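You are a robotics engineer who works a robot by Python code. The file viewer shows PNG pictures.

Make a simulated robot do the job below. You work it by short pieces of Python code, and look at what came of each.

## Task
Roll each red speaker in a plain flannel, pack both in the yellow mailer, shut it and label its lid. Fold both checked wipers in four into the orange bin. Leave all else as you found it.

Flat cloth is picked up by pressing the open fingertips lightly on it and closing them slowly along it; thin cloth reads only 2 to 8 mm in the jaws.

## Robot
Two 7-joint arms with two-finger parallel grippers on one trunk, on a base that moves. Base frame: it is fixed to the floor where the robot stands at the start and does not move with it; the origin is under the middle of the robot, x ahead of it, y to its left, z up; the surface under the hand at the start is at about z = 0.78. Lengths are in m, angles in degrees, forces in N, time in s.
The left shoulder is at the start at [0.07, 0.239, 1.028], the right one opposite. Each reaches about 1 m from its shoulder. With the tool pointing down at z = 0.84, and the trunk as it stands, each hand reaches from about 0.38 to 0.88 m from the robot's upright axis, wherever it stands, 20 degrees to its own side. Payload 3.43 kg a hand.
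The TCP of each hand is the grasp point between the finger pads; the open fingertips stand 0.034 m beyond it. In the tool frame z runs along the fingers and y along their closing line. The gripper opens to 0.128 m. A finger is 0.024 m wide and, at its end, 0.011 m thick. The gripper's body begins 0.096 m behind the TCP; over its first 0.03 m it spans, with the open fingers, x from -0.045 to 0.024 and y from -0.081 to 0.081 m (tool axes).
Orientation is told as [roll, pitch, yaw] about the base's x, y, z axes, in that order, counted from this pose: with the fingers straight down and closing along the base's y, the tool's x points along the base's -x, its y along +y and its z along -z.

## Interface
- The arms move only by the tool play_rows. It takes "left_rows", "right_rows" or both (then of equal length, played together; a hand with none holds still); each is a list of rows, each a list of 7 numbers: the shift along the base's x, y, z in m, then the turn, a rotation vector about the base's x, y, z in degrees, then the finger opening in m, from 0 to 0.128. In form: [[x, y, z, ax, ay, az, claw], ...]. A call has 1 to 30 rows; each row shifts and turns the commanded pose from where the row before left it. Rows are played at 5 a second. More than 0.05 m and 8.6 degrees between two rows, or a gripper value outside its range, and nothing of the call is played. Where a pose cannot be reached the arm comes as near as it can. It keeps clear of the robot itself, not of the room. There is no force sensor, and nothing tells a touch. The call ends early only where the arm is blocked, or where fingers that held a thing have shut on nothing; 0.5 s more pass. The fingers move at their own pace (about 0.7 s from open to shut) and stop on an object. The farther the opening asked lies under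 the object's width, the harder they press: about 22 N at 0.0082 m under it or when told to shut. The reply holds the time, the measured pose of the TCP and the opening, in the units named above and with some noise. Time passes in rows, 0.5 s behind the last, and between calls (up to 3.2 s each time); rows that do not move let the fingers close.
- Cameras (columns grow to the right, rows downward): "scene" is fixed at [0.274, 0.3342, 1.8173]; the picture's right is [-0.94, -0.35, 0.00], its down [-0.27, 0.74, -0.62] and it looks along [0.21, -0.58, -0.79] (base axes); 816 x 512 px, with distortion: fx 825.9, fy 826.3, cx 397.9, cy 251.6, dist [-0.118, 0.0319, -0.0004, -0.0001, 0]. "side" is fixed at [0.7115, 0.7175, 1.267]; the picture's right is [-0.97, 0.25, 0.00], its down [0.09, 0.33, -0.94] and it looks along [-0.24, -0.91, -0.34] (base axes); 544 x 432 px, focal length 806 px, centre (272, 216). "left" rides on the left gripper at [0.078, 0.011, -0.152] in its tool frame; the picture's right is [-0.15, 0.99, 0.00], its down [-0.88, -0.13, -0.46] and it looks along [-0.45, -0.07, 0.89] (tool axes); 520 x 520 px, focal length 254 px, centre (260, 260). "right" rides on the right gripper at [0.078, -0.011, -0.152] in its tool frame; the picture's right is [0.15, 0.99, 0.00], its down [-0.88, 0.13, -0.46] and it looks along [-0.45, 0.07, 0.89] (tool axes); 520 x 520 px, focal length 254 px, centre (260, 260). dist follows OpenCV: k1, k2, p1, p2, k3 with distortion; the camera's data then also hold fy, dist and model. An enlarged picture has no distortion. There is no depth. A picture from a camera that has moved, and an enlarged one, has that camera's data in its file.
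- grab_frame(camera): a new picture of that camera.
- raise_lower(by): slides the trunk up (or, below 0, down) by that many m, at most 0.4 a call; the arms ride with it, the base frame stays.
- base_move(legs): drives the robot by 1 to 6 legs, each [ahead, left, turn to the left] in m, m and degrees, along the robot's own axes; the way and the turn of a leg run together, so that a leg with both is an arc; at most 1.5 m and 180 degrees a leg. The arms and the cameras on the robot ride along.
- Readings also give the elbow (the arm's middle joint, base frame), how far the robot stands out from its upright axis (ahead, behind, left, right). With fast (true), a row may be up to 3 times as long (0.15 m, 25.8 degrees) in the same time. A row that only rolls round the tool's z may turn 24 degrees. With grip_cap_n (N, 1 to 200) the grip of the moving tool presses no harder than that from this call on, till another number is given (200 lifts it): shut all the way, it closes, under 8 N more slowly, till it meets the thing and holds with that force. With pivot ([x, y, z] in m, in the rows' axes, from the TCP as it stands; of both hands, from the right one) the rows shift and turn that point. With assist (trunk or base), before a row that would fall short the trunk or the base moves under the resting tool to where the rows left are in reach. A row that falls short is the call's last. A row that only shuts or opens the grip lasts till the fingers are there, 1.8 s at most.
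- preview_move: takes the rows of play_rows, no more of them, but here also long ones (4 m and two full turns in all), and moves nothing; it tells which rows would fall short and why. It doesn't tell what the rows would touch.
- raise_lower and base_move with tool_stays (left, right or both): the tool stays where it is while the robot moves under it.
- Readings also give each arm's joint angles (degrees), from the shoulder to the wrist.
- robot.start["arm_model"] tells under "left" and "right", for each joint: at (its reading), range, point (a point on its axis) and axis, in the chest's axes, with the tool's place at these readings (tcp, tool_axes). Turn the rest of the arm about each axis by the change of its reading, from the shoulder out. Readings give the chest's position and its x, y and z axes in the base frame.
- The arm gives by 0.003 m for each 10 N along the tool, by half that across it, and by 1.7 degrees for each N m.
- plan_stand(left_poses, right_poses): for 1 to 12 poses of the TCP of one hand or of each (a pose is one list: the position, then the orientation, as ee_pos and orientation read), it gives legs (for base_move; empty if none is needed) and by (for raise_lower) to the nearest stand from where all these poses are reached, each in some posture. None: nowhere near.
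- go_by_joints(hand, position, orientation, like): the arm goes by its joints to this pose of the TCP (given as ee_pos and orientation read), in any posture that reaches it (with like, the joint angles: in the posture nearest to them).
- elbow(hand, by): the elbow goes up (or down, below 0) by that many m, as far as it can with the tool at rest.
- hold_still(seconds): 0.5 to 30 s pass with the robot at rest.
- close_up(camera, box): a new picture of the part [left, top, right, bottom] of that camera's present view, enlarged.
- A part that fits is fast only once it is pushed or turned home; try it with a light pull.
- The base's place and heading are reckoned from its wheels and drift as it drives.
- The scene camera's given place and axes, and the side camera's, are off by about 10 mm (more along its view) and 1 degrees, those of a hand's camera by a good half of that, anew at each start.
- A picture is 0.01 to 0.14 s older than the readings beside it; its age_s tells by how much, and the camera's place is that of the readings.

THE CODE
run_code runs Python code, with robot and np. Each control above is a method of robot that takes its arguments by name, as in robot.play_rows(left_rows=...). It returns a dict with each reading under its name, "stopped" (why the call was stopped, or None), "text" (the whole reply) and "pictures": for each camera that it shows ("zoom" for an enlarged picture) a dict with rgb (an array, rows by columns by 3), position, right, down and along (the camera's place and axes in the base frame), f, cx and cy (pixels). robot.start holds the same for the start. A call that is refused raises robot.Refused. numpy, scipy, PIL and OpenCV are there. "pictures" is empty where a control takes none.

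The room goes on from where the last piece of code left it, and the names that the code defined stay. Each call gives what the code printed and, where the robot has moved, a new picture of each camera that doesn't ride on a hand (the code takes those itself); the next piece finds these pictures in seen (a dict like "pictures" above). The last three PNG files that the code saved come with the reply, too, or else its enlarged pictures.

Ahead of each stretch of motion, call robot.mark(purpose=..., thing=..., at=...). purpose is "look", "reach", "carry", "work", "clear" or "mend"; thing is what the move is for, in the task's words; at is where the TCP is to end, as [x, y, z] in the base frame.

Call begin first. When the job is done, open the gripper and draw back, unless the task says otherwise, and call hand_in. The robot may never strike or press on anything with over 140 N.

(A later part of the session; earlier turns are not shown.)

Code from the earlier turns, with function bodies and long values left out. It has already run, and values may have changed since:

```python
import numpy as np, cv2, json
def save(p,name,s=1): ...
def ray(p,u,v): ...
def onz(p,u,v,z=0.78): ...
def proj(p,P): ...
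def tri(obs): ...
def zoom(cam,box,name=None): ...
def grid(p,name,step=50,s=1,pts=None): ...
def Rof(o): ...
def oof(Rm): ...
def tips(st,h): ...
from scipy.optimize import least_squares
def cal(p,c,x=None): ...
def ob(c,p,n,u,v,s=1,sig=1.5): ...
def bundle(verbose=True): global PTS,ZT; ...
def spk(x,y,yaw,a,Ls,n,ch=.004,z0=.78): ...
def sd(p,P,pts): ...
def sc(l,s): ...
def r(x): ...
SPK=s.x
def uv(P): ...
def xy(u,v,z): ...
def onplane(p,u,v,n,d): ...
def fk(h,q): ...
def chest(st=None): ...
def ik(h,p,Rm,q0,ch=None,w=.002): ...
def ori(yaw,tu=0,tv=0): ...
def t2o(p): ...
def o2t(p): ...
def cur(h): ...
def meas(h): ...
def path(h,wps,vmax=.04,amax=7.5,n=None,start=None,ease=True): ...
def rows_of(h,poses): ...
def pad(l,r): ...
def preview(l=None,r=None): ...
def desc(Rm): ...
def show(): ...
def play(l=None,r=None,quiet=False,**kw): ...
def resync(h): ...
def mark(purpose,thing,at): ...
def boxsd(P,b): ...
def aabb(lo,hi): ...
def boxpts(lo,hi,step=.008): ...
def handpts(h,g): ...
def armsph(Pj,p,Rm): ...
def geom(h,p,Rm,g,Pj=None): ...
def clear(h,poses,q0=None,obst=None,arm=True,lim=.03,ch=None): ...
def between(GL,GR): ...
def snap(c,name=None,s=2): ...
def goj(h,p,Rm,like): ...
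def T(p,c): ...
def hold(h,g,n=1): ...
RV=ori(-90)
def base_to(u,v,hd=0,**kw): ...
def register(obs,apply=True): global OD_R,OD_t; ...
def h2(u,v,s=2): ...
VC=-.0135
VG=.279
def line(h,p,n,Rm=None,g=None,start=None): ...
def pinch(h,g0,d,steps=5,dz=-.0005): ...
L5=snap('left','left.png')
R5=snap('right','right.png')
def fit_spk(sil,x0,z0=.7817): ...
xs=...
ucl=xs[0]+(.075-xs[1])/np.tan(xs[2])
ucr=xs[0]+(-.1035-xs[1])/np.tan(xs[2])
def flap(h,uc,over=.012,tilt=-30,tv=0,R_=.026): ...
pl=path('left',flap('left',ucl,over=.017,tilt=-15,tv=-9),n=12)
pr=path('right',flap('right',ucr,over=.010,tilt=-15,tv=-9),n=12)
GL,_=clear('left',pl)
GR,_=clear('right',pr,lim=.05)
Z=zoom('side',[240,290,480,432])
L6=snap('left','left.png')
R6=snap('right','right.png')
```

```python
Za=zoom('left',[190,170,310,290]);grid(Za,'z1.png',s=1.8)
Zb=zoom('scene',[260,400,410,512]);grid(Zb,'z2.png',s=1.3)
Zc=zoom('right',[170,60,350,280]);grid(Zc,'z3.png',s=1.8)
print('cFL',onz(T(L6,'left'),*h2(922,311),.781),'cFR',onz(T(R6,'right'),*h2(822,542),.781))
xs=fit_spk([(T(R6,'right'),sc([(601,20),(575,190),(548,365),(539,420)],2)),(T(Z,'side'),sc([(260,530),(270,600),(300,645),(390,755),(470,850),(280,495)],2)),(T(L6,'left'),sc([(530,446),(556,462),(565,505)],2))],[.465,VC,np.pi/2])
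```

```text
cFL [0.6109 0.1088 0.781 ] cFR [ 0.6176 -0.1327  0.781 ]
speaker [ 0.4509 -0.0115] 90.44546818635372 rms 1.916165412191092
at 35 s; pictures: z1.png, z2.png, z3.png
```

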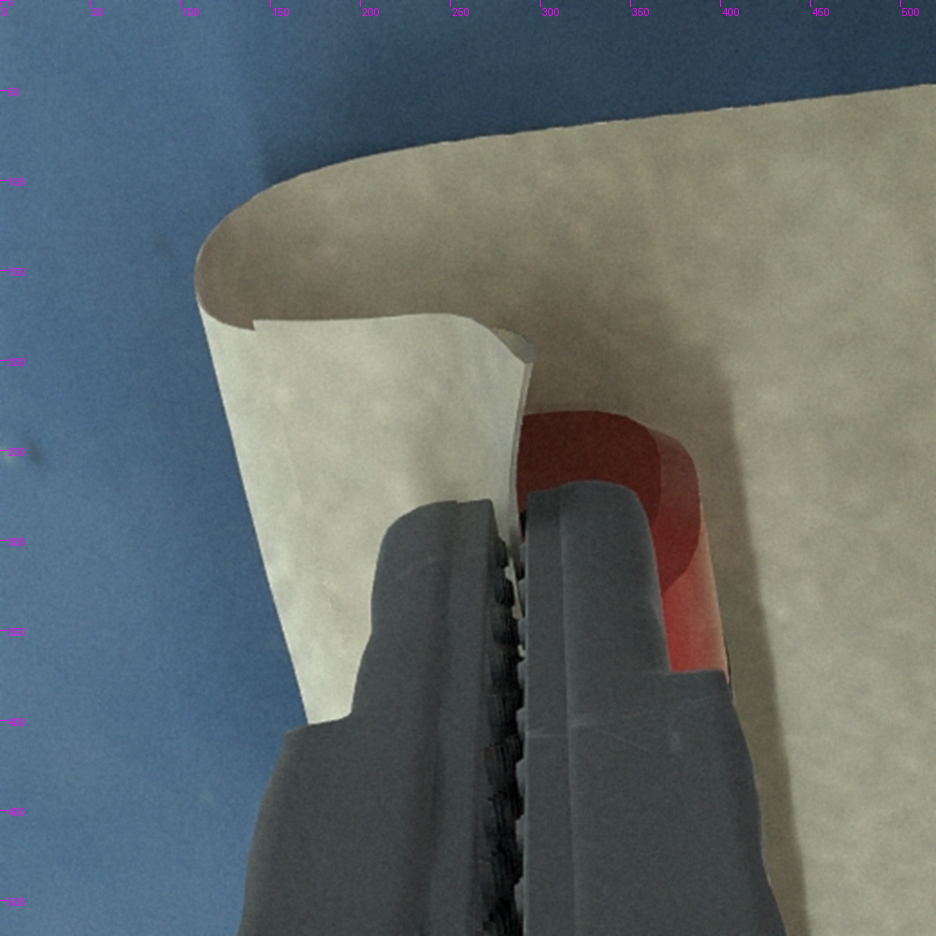

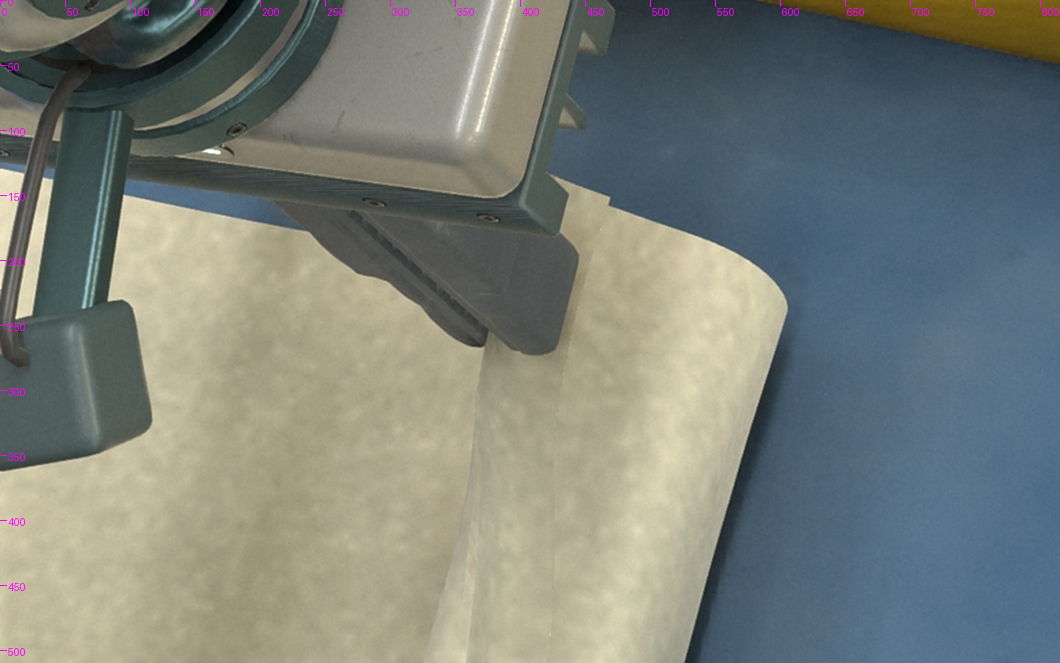

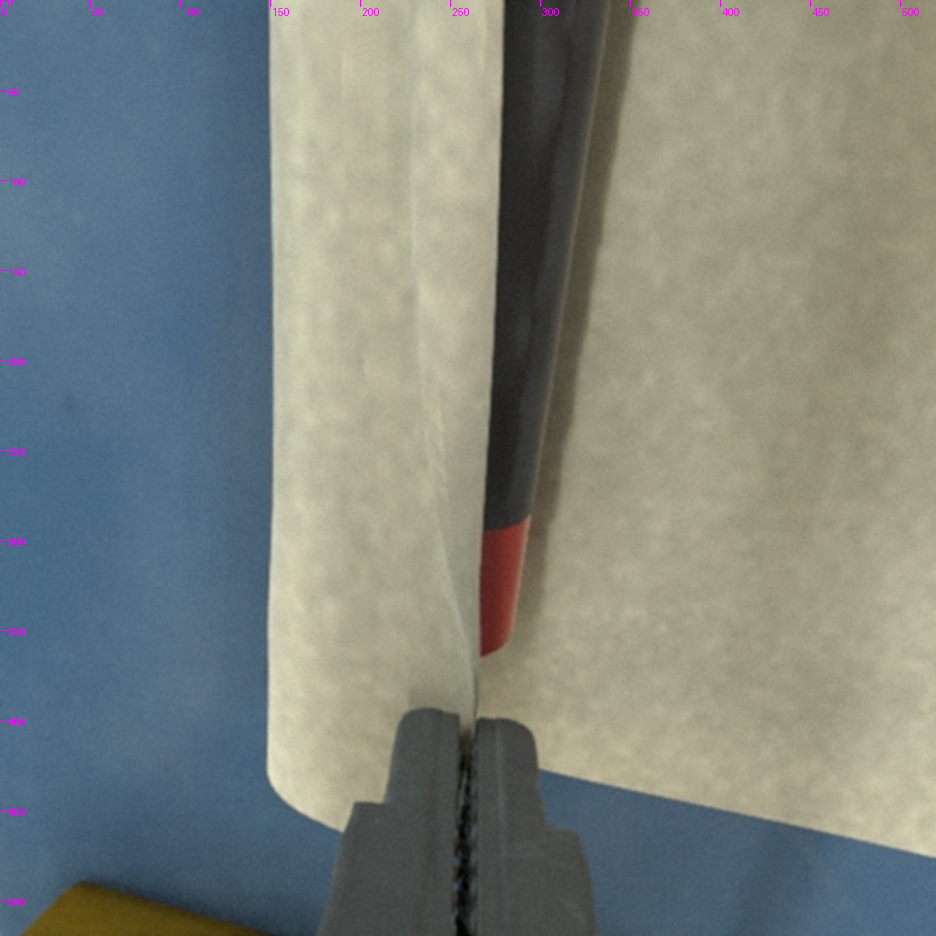

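```python
def release(h,g=.026,d=[.011,0,.001],n=2):
    p,Rm,_=cur(h);return [(p+np.array(d)*(i+1)/n,Rm,g*(i+1)/n) for i in range(n)]+[(p+np.array(d),Rm,g)]
l0=release('left');r0=release('right',d=[.009,.003,.001])
pl=l0+path('left',[(l0[-1][0]+[.012,.005,.025],None,.03),([.46,.17,.925],RV,.04)],start=l0[-1],n=6)
pr=r0+path('right',[(r0[-1][0]+[.008,.012,.025],ori(-90,-8,-6),.03),([.43,-.04,.92],RV,.032)],start=r0[-1],n=6)
GL,_=clear('left',pl);GR,_=clear('right',pr,lim=.05);between(GL,GR)
mark('clear','cream flannel',pr[-1][0])
play(pl,pr)
Z=zoom('side',[240,300,460,432]);grid(Z,'z1.png',s=2)
L7=snap('left','left.png');R7=snap('right','right.png')
```

```text
left n 9 {} ikerr 0.0 q [ 93.  23. -90. 107.  93. -91.  -5.]
right n 9 {('fing', 'wings'): (0.0431, 2), ('body', 'wings'): (0.0238, 0), ('arm', 'lid'): (0.0204, 2), ('arm', 'wings'): (0.0374, 0), ('arm', 'wings2'): (0.0343, 2)} ikerr 0.0 q [ 91.  40. -88. 119. -88.  92. -12.]
hand to hand (0.0244, 1, 'body', 'cam')
left [0.4603 0.1703 0.9251] rpy [  0.1  -0.2 -90. ] g 0.0405 err mm [0.3 0.3 0.1] deg 0.2 q [92.9, 23.1, -89.6, 107.7, 92.7, -90.5, -4.9] elb [0.393 0.504 1.158]
right [ 0.4298 -0.0401  0.9201] rpy [  0.    0.1 -90.1] g 0.0308 err mm [-0.2 -0.1  0.1] deg 0.1 q [90.7, 40.2, -87.3, 119.5, -88.2, 92.4, -11.0] elb [ 0.328 -0.363  1.143]
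t 38.0 chest [-0.081   0.1304  1.1368] stopped None
at 38 s; pictures: scene, side, z1.png, left.png, right.png
```

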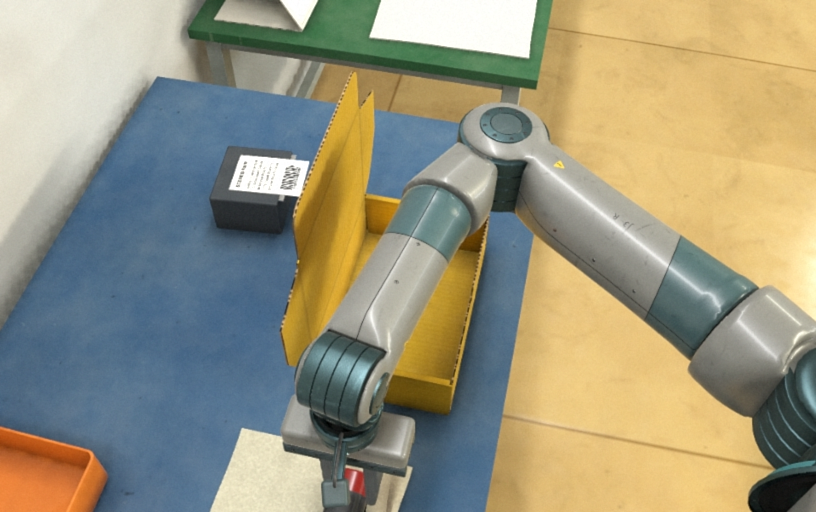

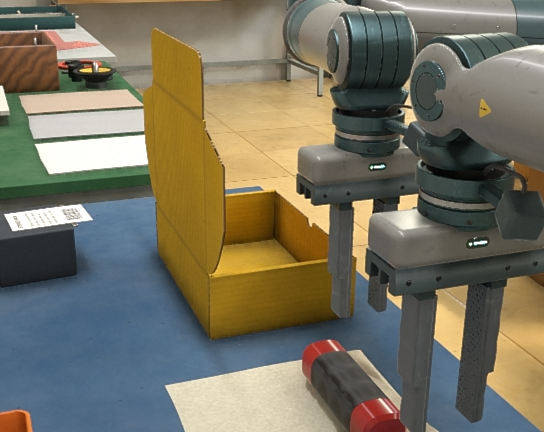

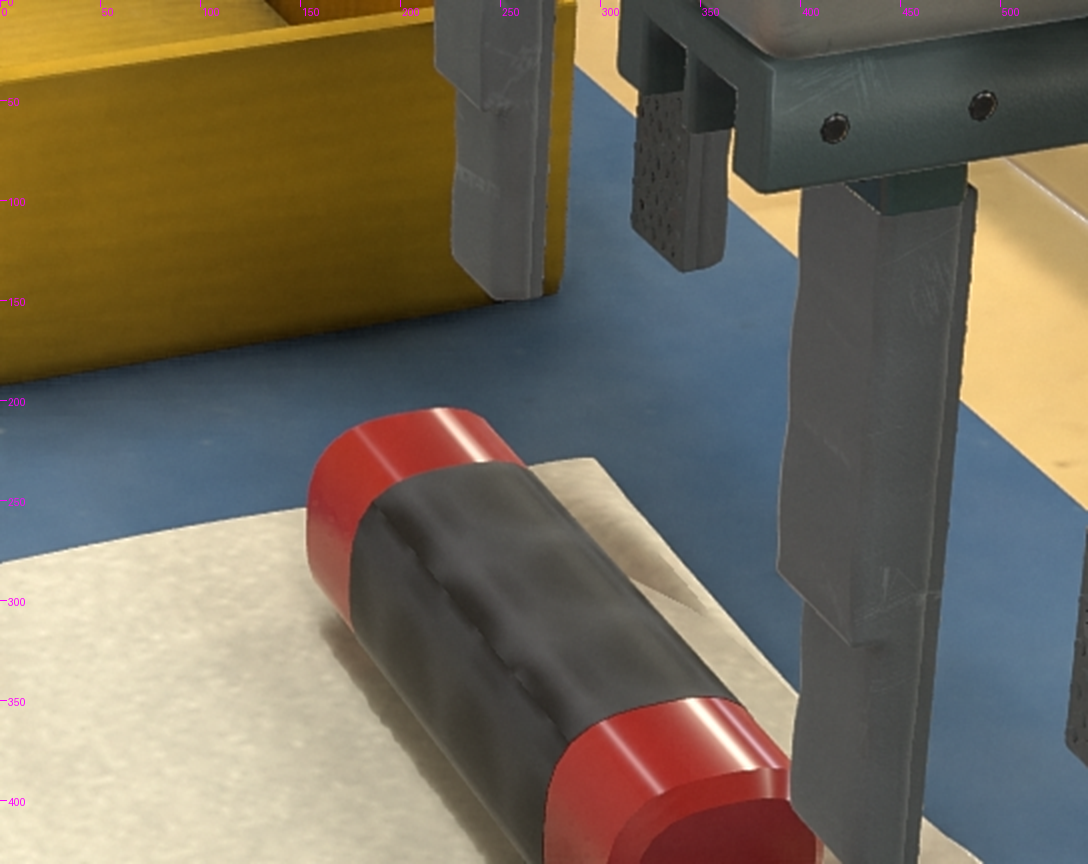

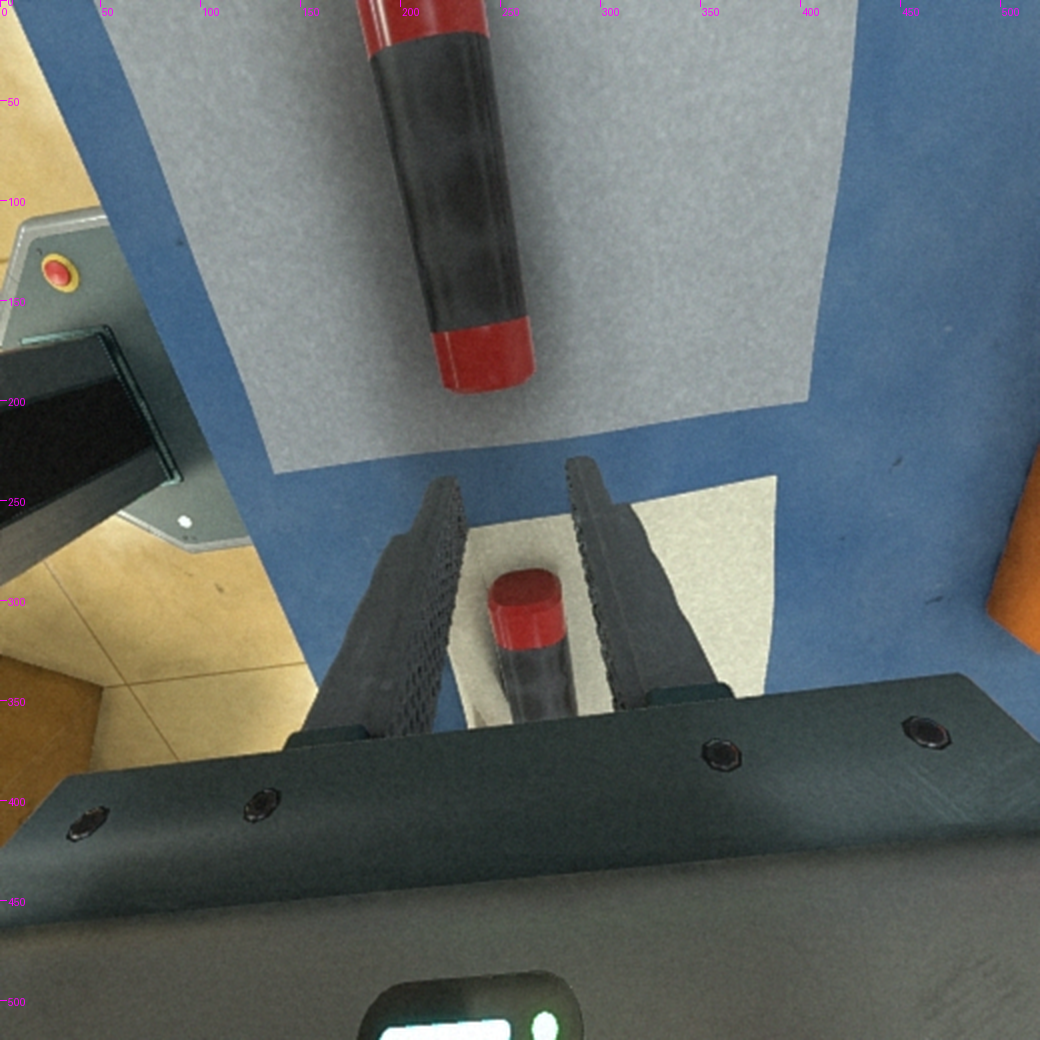

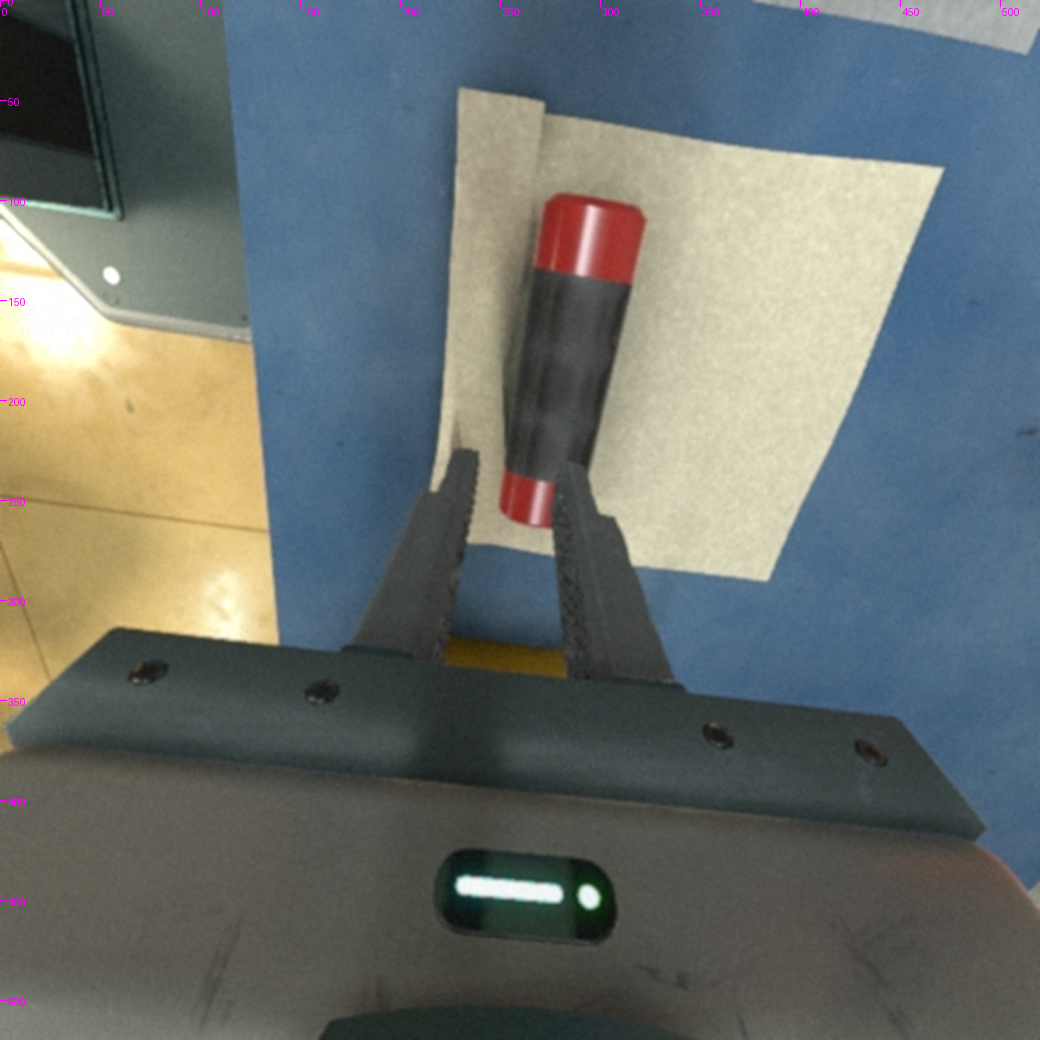

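```python
Za=zoom('right',[200,20,350,170]);grid(Za,'z1.png',s=1.8)
Zb=zoom('right',[190,150,330,290]);grid(Zb,'z2.png',s=1.8)
Zc=zoom('side',[310,335,420,425]);grid(Zc,'z3.png',s=1.8)
for n,a in dict(NL=(460,87),f1=(544,100),f2=(545,114),FL=(944,168),FR=(768,581),m=(443,380),m2=(503,390),r=(470,545),r2=(430,488)).items(): print(n,onz(T(R7,'right'),*h2(*a),.783))
xs=fit_spk([(T(R7,'right'),sc([(545,203),(560,194),(637,205),(646,220),(632,283),(590,460),(535,267),(503,470),(501,505),(535,525)],2))],[.445,VC,np.pi/2])
xg=fit_spk([(T(L7,'left'),sc([(360,20),(370,58),(431,332),(444,385),(480,392),(532,377),(528,317),(488,35)],2))],[.45,VG,np.pi/2])
```

```text
NL [0.381  0.1043 0.783 ]
f1 [0.4194 0.1052 0.783 ]
f2 [0.4207 0.1002 0.783 ]
FL [0.6126 0.1071 0.783 ]
FR [ 0.6152 -0.131   0.783 ]
m [ 0.3832 -0.0271  0.783 ]
m2 [ 0.4177 -0.0277  0.783 ]
r [ 0.4091 -0.1326  0.783 ]
r2 [ 0.3801 -0.0951  0.783 ]
speaker [ 0.4482 -0.0129] 89.87313216728717 rms 1.326074293847951
speaker [0.4502 0.2779] 90.33089014531777 rms 0.7246779159971776
at 38 s; pictures: z1.png, z2.png, z3.png
```

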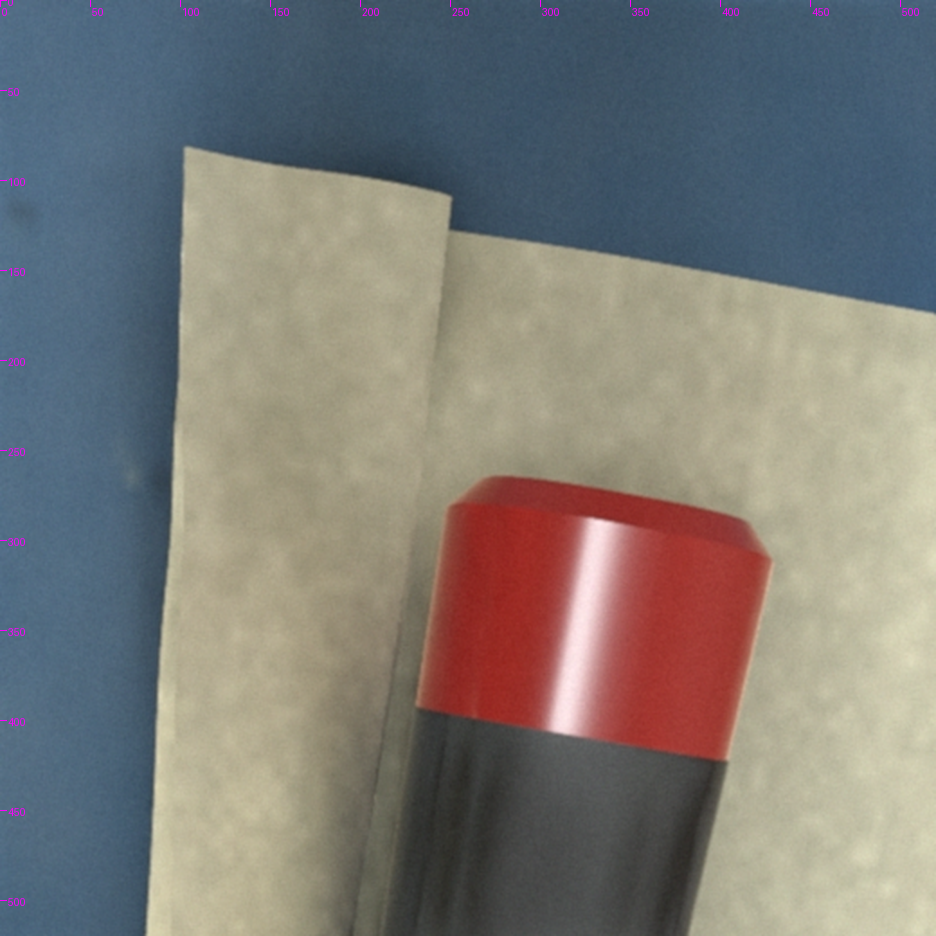

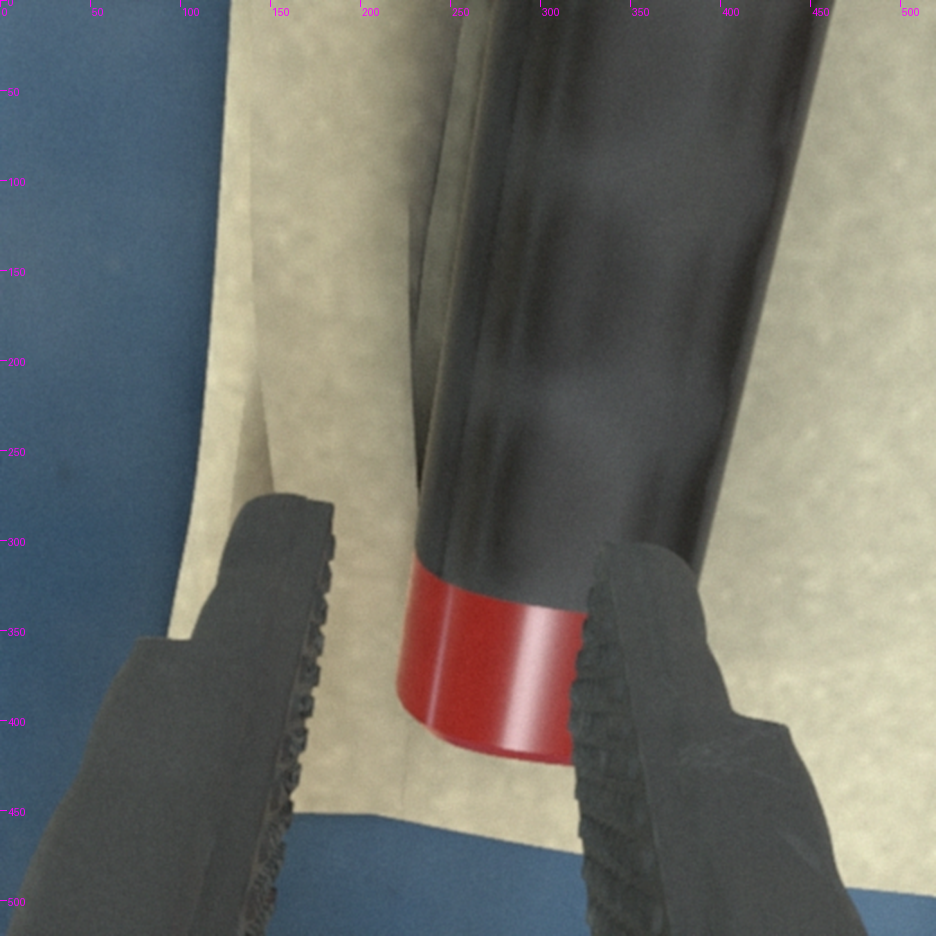

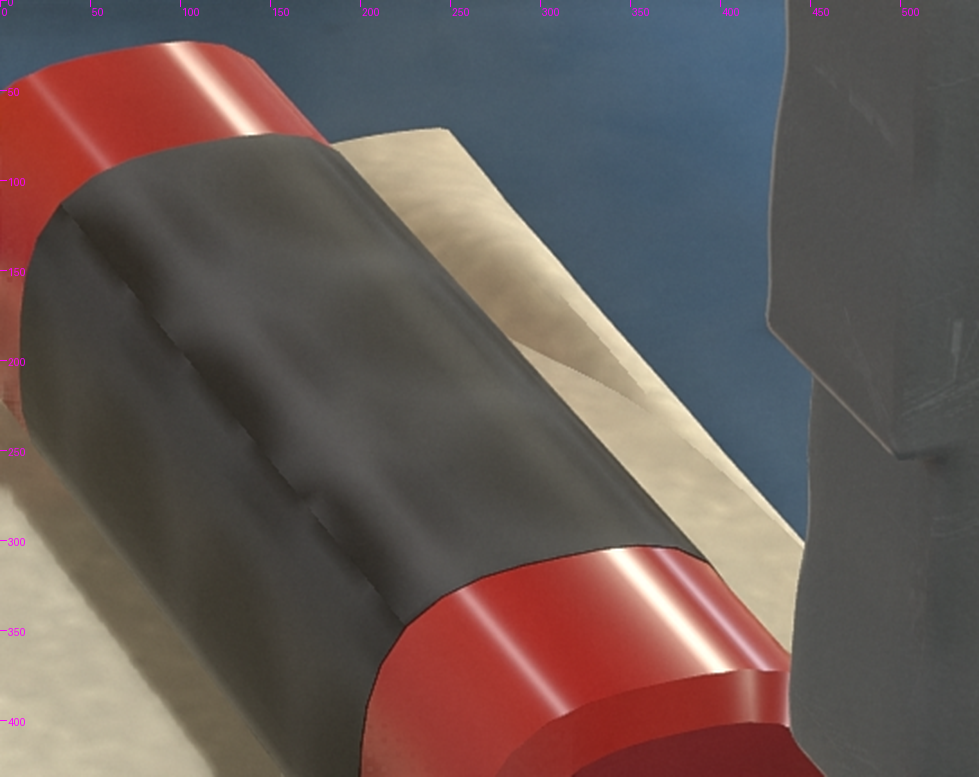

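```python
for n,a in dict(e1=(250,200),e2=(272,490),fold=(403,790),fold2=(412,350),bot=(170,630),side=(295,812)).items(): print(n,onz(T(Za if 0 else Zb,'right'),*h2(*a,1.8),.785))
for n,a in dict(e1=(650,405),e2=(513,340),corner=(447,128)).items(): print(n,onz(T(Zc,'side'),*h2(*a,1.8),.786))
def at(pt,Rm,y=0,z=.034,x=0): return np.array(pt,float)-Rm@np.array([x,y,z])
RD=ori(-90,7);G_=.044
def D(u,v,z): return (at([u,v,z],RD,-G_/2-.005),RD,G_)
vl,vr=.085,-.110
pl=path('left',[D(.395,.10,.86),D(.390,vl,.80),D(.389,vl,.7822)],n=7);pr=path('right',[D(.41,-.095,.86),D(.409,vr,.80),D(.408,vr,.7822)],n=7)
pl2=[D(.383,vl,.7818),D(.374,vl,.7808),D(.362,vl,.7802),D(.350,vl,.7802)];pr2=[D(.401,vr,.7822),D(.390,vr,.7818),D(.377,vr,.781),D(.362,vr,.7802)]
GL,_=clear('left',pl+pl2);GR,_=clear('right',pr+pr2,lim=.05);between(GL,GR)
```

```text
e1 [ 0.3893 -0.0148  0.785 ]
e2 [ 0.3975 -0.0645  0.785 ]
fold [ 0.4286 -0.1222  0.785 ]
fold2 [ 0.4192 -0.0358  0.785 ]
bot [ 0.3811 -0.0946  0.785 ]
side [ 0.4081 -0.1302  0.785 ]
e1 [ 0.3872 -0.0504  0.786 ]
e2 [ 0.3967 -0.0706  0.786 ]
corner [ 0.3801 -0.1243  0.786 ]
left n 11 {('fing', 'table'): (-0.0005, 10)} ikerr 0.0 q [ 85.  10. -98. 116.  74. -86.  18.]
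right n 11 {('fing', 'table'): (-0.0005, 10)} ikerr 0.0 q [  80.   53.  -93.  132. -109.   84.  -11.]
hand to hand (0.045, 8, 'body', 'cam')
at 38 s; pictures: none, as the robot has not moved
```

```python
vr=-.111
pl=path('left',[D(.395,.10,.86),D(.390,vl,.81),D(.389,vl,.7822)],n=7);pr=path('right',[D(.415,vr+.004,.865),D(.415,vr,.82),D(.415,vr,.7822)],n=7)
pl2=[pl[-1],D(.383,vl,.7818),D(.374,vl,.7808),D(.362,vl,.7802),D(.350,vl,.7802)];pr2=[pr[-1],D(.407,vr,.7822),D(.395,vr,.7818),D(.381,vr,.781),D(.366,vr,.7802)]
mark('mend','cream flannel edge',pr2[-1][0])
play(pl+pl2,pr+pr2)
Z=zoom('side',[300,310,480,432]);grid(Z,'z1.png',s=2)
L8=snap('left','left.png');R8=snap('right','right.png')
```

```text
left [0.3729 0.0848 0.8188] rpy [  7.1  -0.2 -89.9] g 0.0433 err mm [ 0.3 -0.2  1.6] deg 0.2 q [85.0, 10.8, -98.4, 117.3, 74.2, -86.0, 18.5] elb [0.411 0.415 1.095]
right [ 0.3898 -0.1108  0.8197] rpy [  7.1   0.1 -90.1] g 0.0438 err mm [1.2 0.2 2.5] deg 0.2 q [80.9, 52.7, -93.8, 131.4, -108.6, 84.0, -10.4] elb [ 0.26  -0.433  1.089]
t 40.8 chest [-0.082   0.1299  1.1364] stopped None
at 41 s; pictures: scene, side, z1.png, left.png, right.png
```

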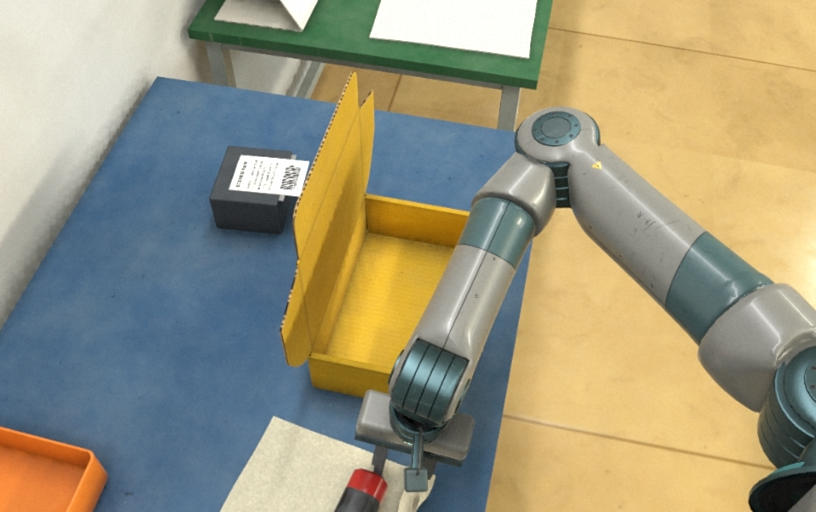

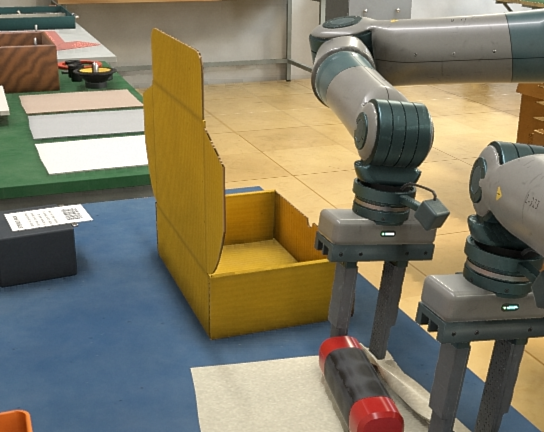

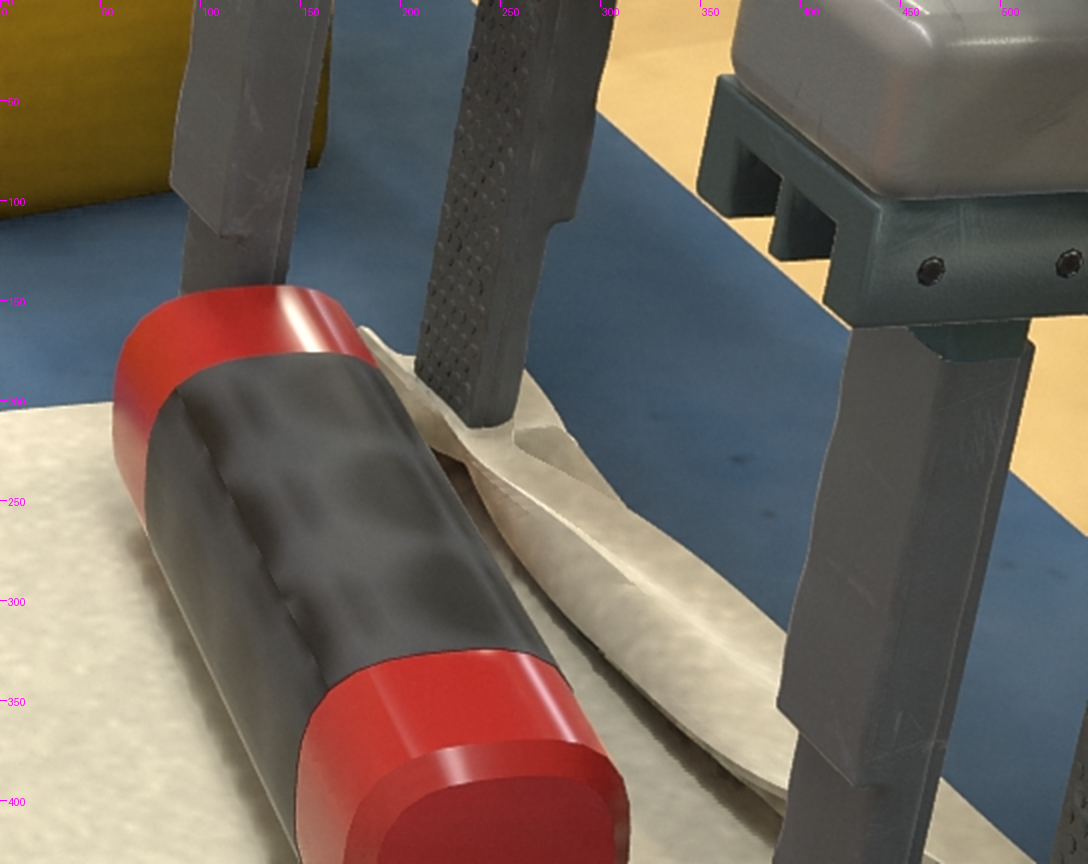

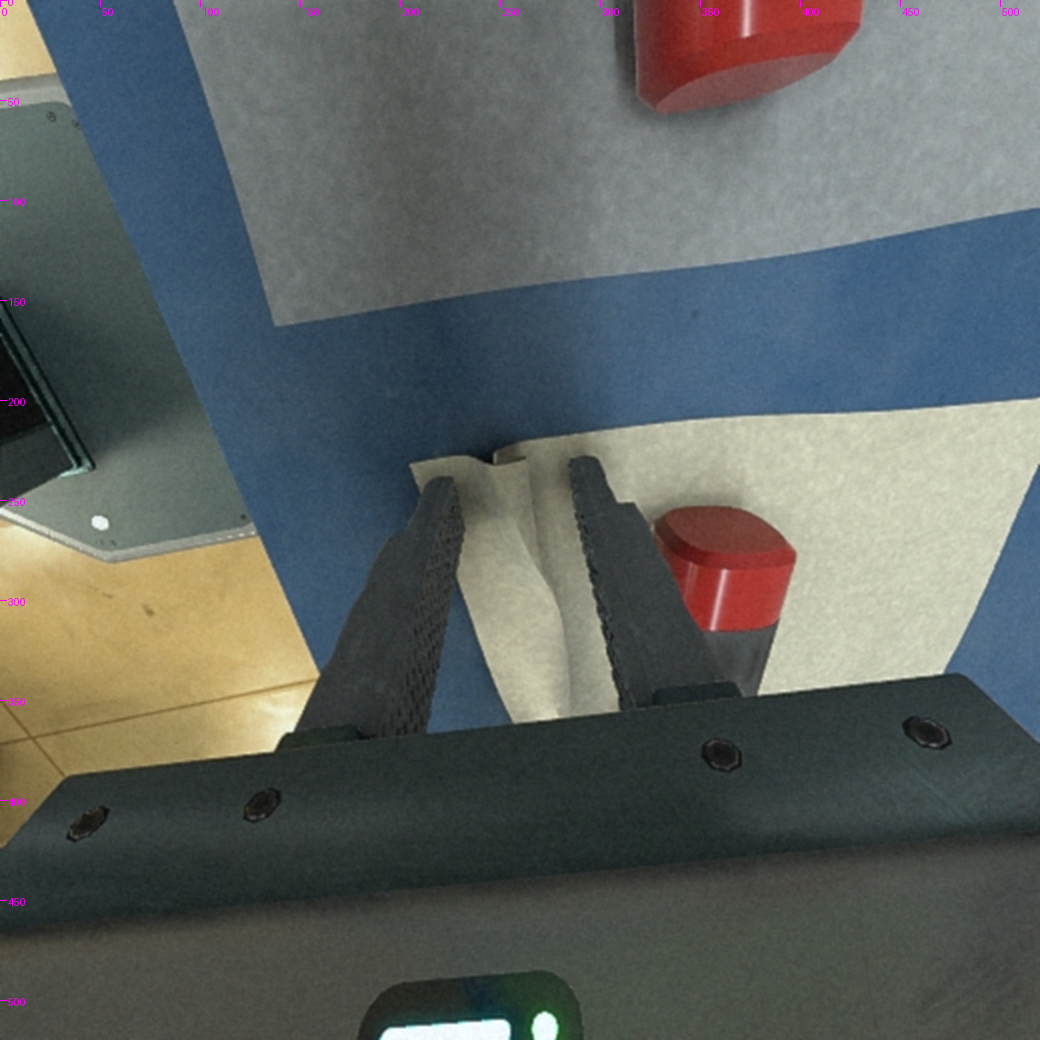

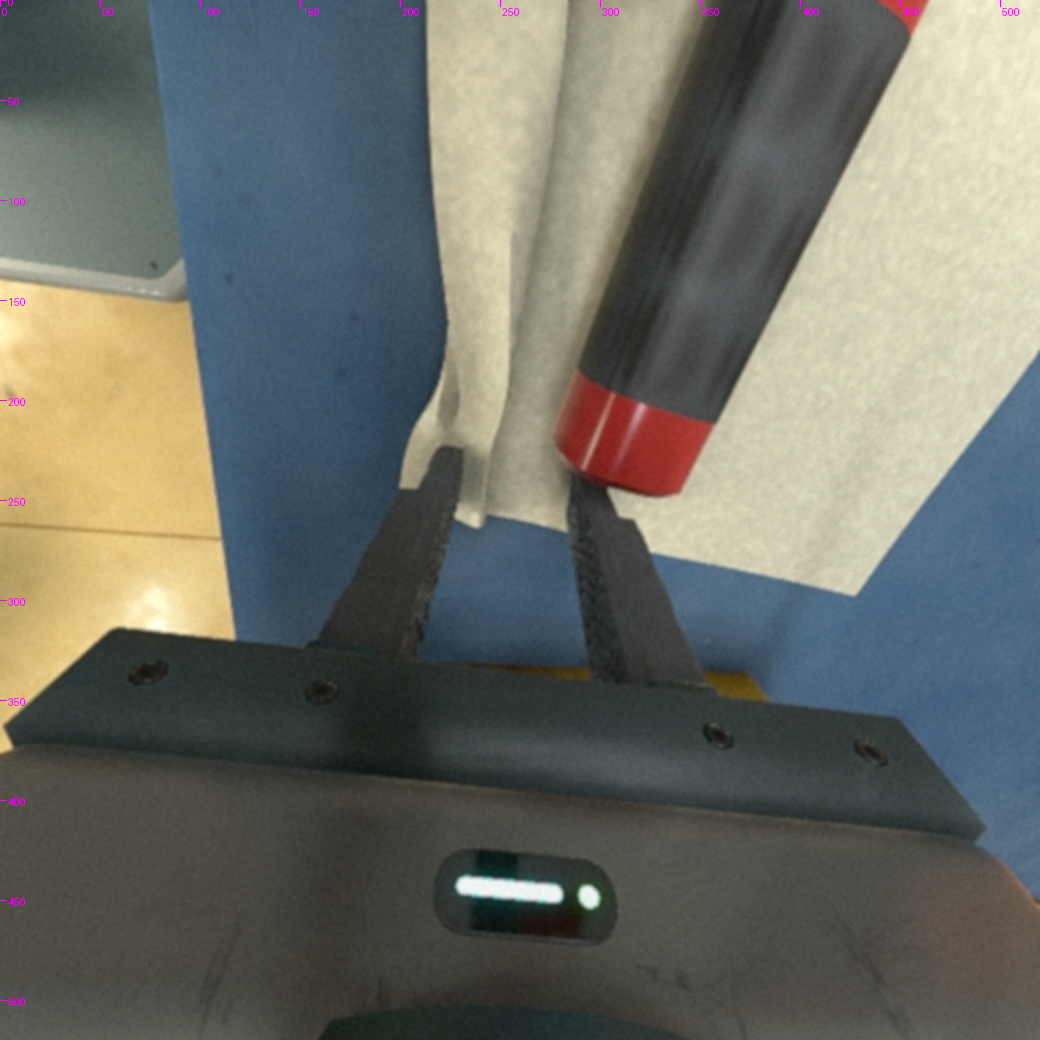

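```python
for n,a in dict(FR=(856,596),far=(1040,352),fold2=(484,525),fold2b=(510,350),bot=(401,480),botb=(447,330),e=(428,30),side=(566,531)).items(): print(n,onz(T(R8,'right'),*h2(*a),.783))
for n,a in dict(NL=(411,465),b=(493,455),f=(526,459),s=(1040,398),far=(945,672),far2=(1040,465)).items(): print(n,onz(T(L8,'left'),*h2(*a),.782))
xs=fit_spk([(T(R8,'right'),sc([(555,435),(577,370),(705,10),(912,35),(715,422),(681,492),(650,497)],2)),(T(L8,'left'),sc([(655,525),(715,506),(796,552),(780,620),(758,692)],2))],[.43,VC,np.pi/2])
Za=zoom('right',[180,150,290,290]);grid(Za,'z1.png',s=1.8)
Zb=zoom('scene',[380,455,460,512]);grid(Zb,'z2.png',s=1.2)
```

```text
FR [ 0.5769 -0.1587  0.783 ]
far [ 0.6007 -0.034   0.783 ]
fold2 [ 0.3819 -0.1328  0.783 ]
fold2b [ 0.3833 -0.0603  0.783 ]
bot [ 0.3466 -0.1152  0.783 ]
botb [ 0.3604 -0.0564  0.783 ]
e [0.3491 0.0217 0.783 ]
side [ 0.418  -0.1329  0.783 ]
NL [0.3394 0.1041 0.782 ]
b [0.37  0.102 0.782]
f [0.3821 0.098  0.782 ]
s [0.596  0.0824 0.782 ]
far [ 0.5895 -0.0668  0.782 ]
far2 [0.6064 0.0506 0.782 ]
speaker [ 0.4369 -0.0146] 80.69138944060394 rms 1.5348140356321318
at 41 s; pictures: z1.png, z2.png
```

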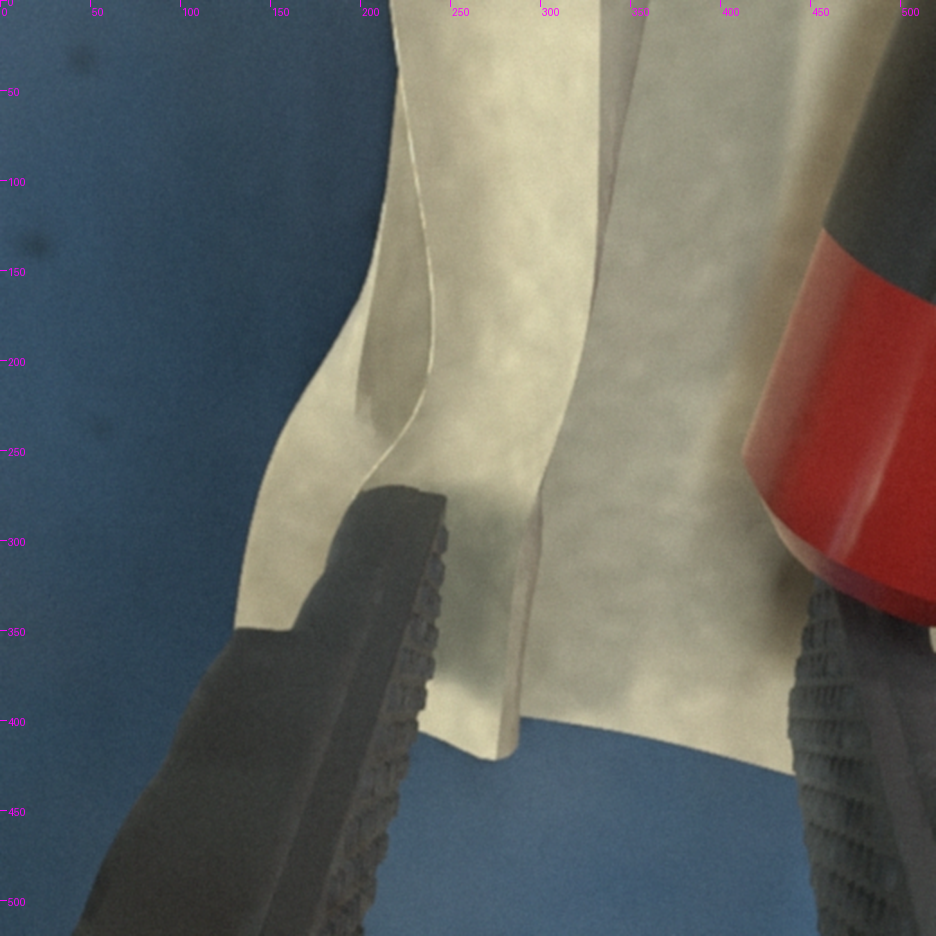

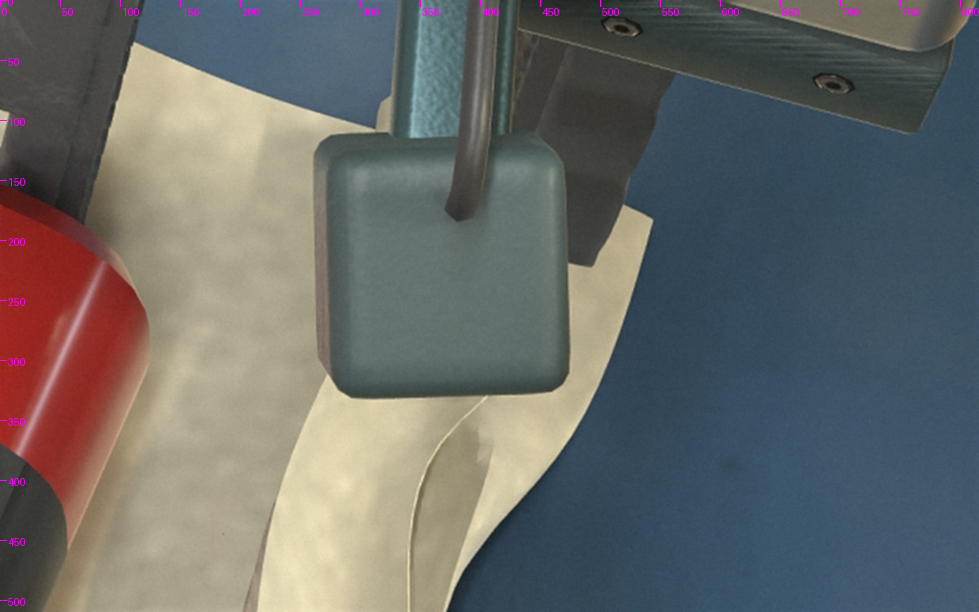

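```python
mark('mend','cream flannel edge',[.355,.085,.813])
def N(u,v,z,t,g): 
    Rm=ori(-90,t);return (at([u,v,z],Rm,-g/2-.003),Rm,g)
pl=[N(.341,.085,.7800,7,.044),N(.331,.085,.7800,6,.044),N(.324,.085,.7797,3,.044),N(.322,.085,.7790,0,.044),N(.322,.085,.7788,0,.044)]
pr=[N(.368,vr,.7812,t,g) for t,g in((5,.044),(3,.04),(2,.035),(1.5,.03),(1.5,.025))]
pl+=[N(.322+.029*(i+1)/8,.085,.7788,0,.044*(1-(i+1)/8)) for i in range(8)];pl+=[pl[-1]]
pr+=[N(.368,vr,.7812,1.5,g) for g in(.02,.015,.01,.005,0)]
play(pl,pr)
Z=zoom('side',[300,310,480,432]);grid(Z,'z1.png',s=2)
L9=snap('left','left.png');R9=snap('right','right.png')
```

```text
left [0.3534 0.0844 0.815 ] rpy [ -0.2  -0.1 -90.1] g 0.0088 err mm [-0.6 -0.6  2.2] deg 0.2 q [83.4, 11.2, -96.7, 115.6, 80.6, -85.5, 15.5] elb [0.409 0.417 1.084]
right [ 0.3699 -0.1112  0.8164] rpy [  1.7   0.2 -90. ] g 0.0018 err mm [-0.2 -0.2  1.1] deg 0.3 q [80.5, 52.7, -93.5, 130.9, -103.4, 85.0, -11.5] elb [ 0.26  -0.433  1.088]
t 44.5 chest [-0.0822  0.1298  1.1363] stopped None
at 45 s; pictures: scene, side, z1.png, left.png, right.png
```

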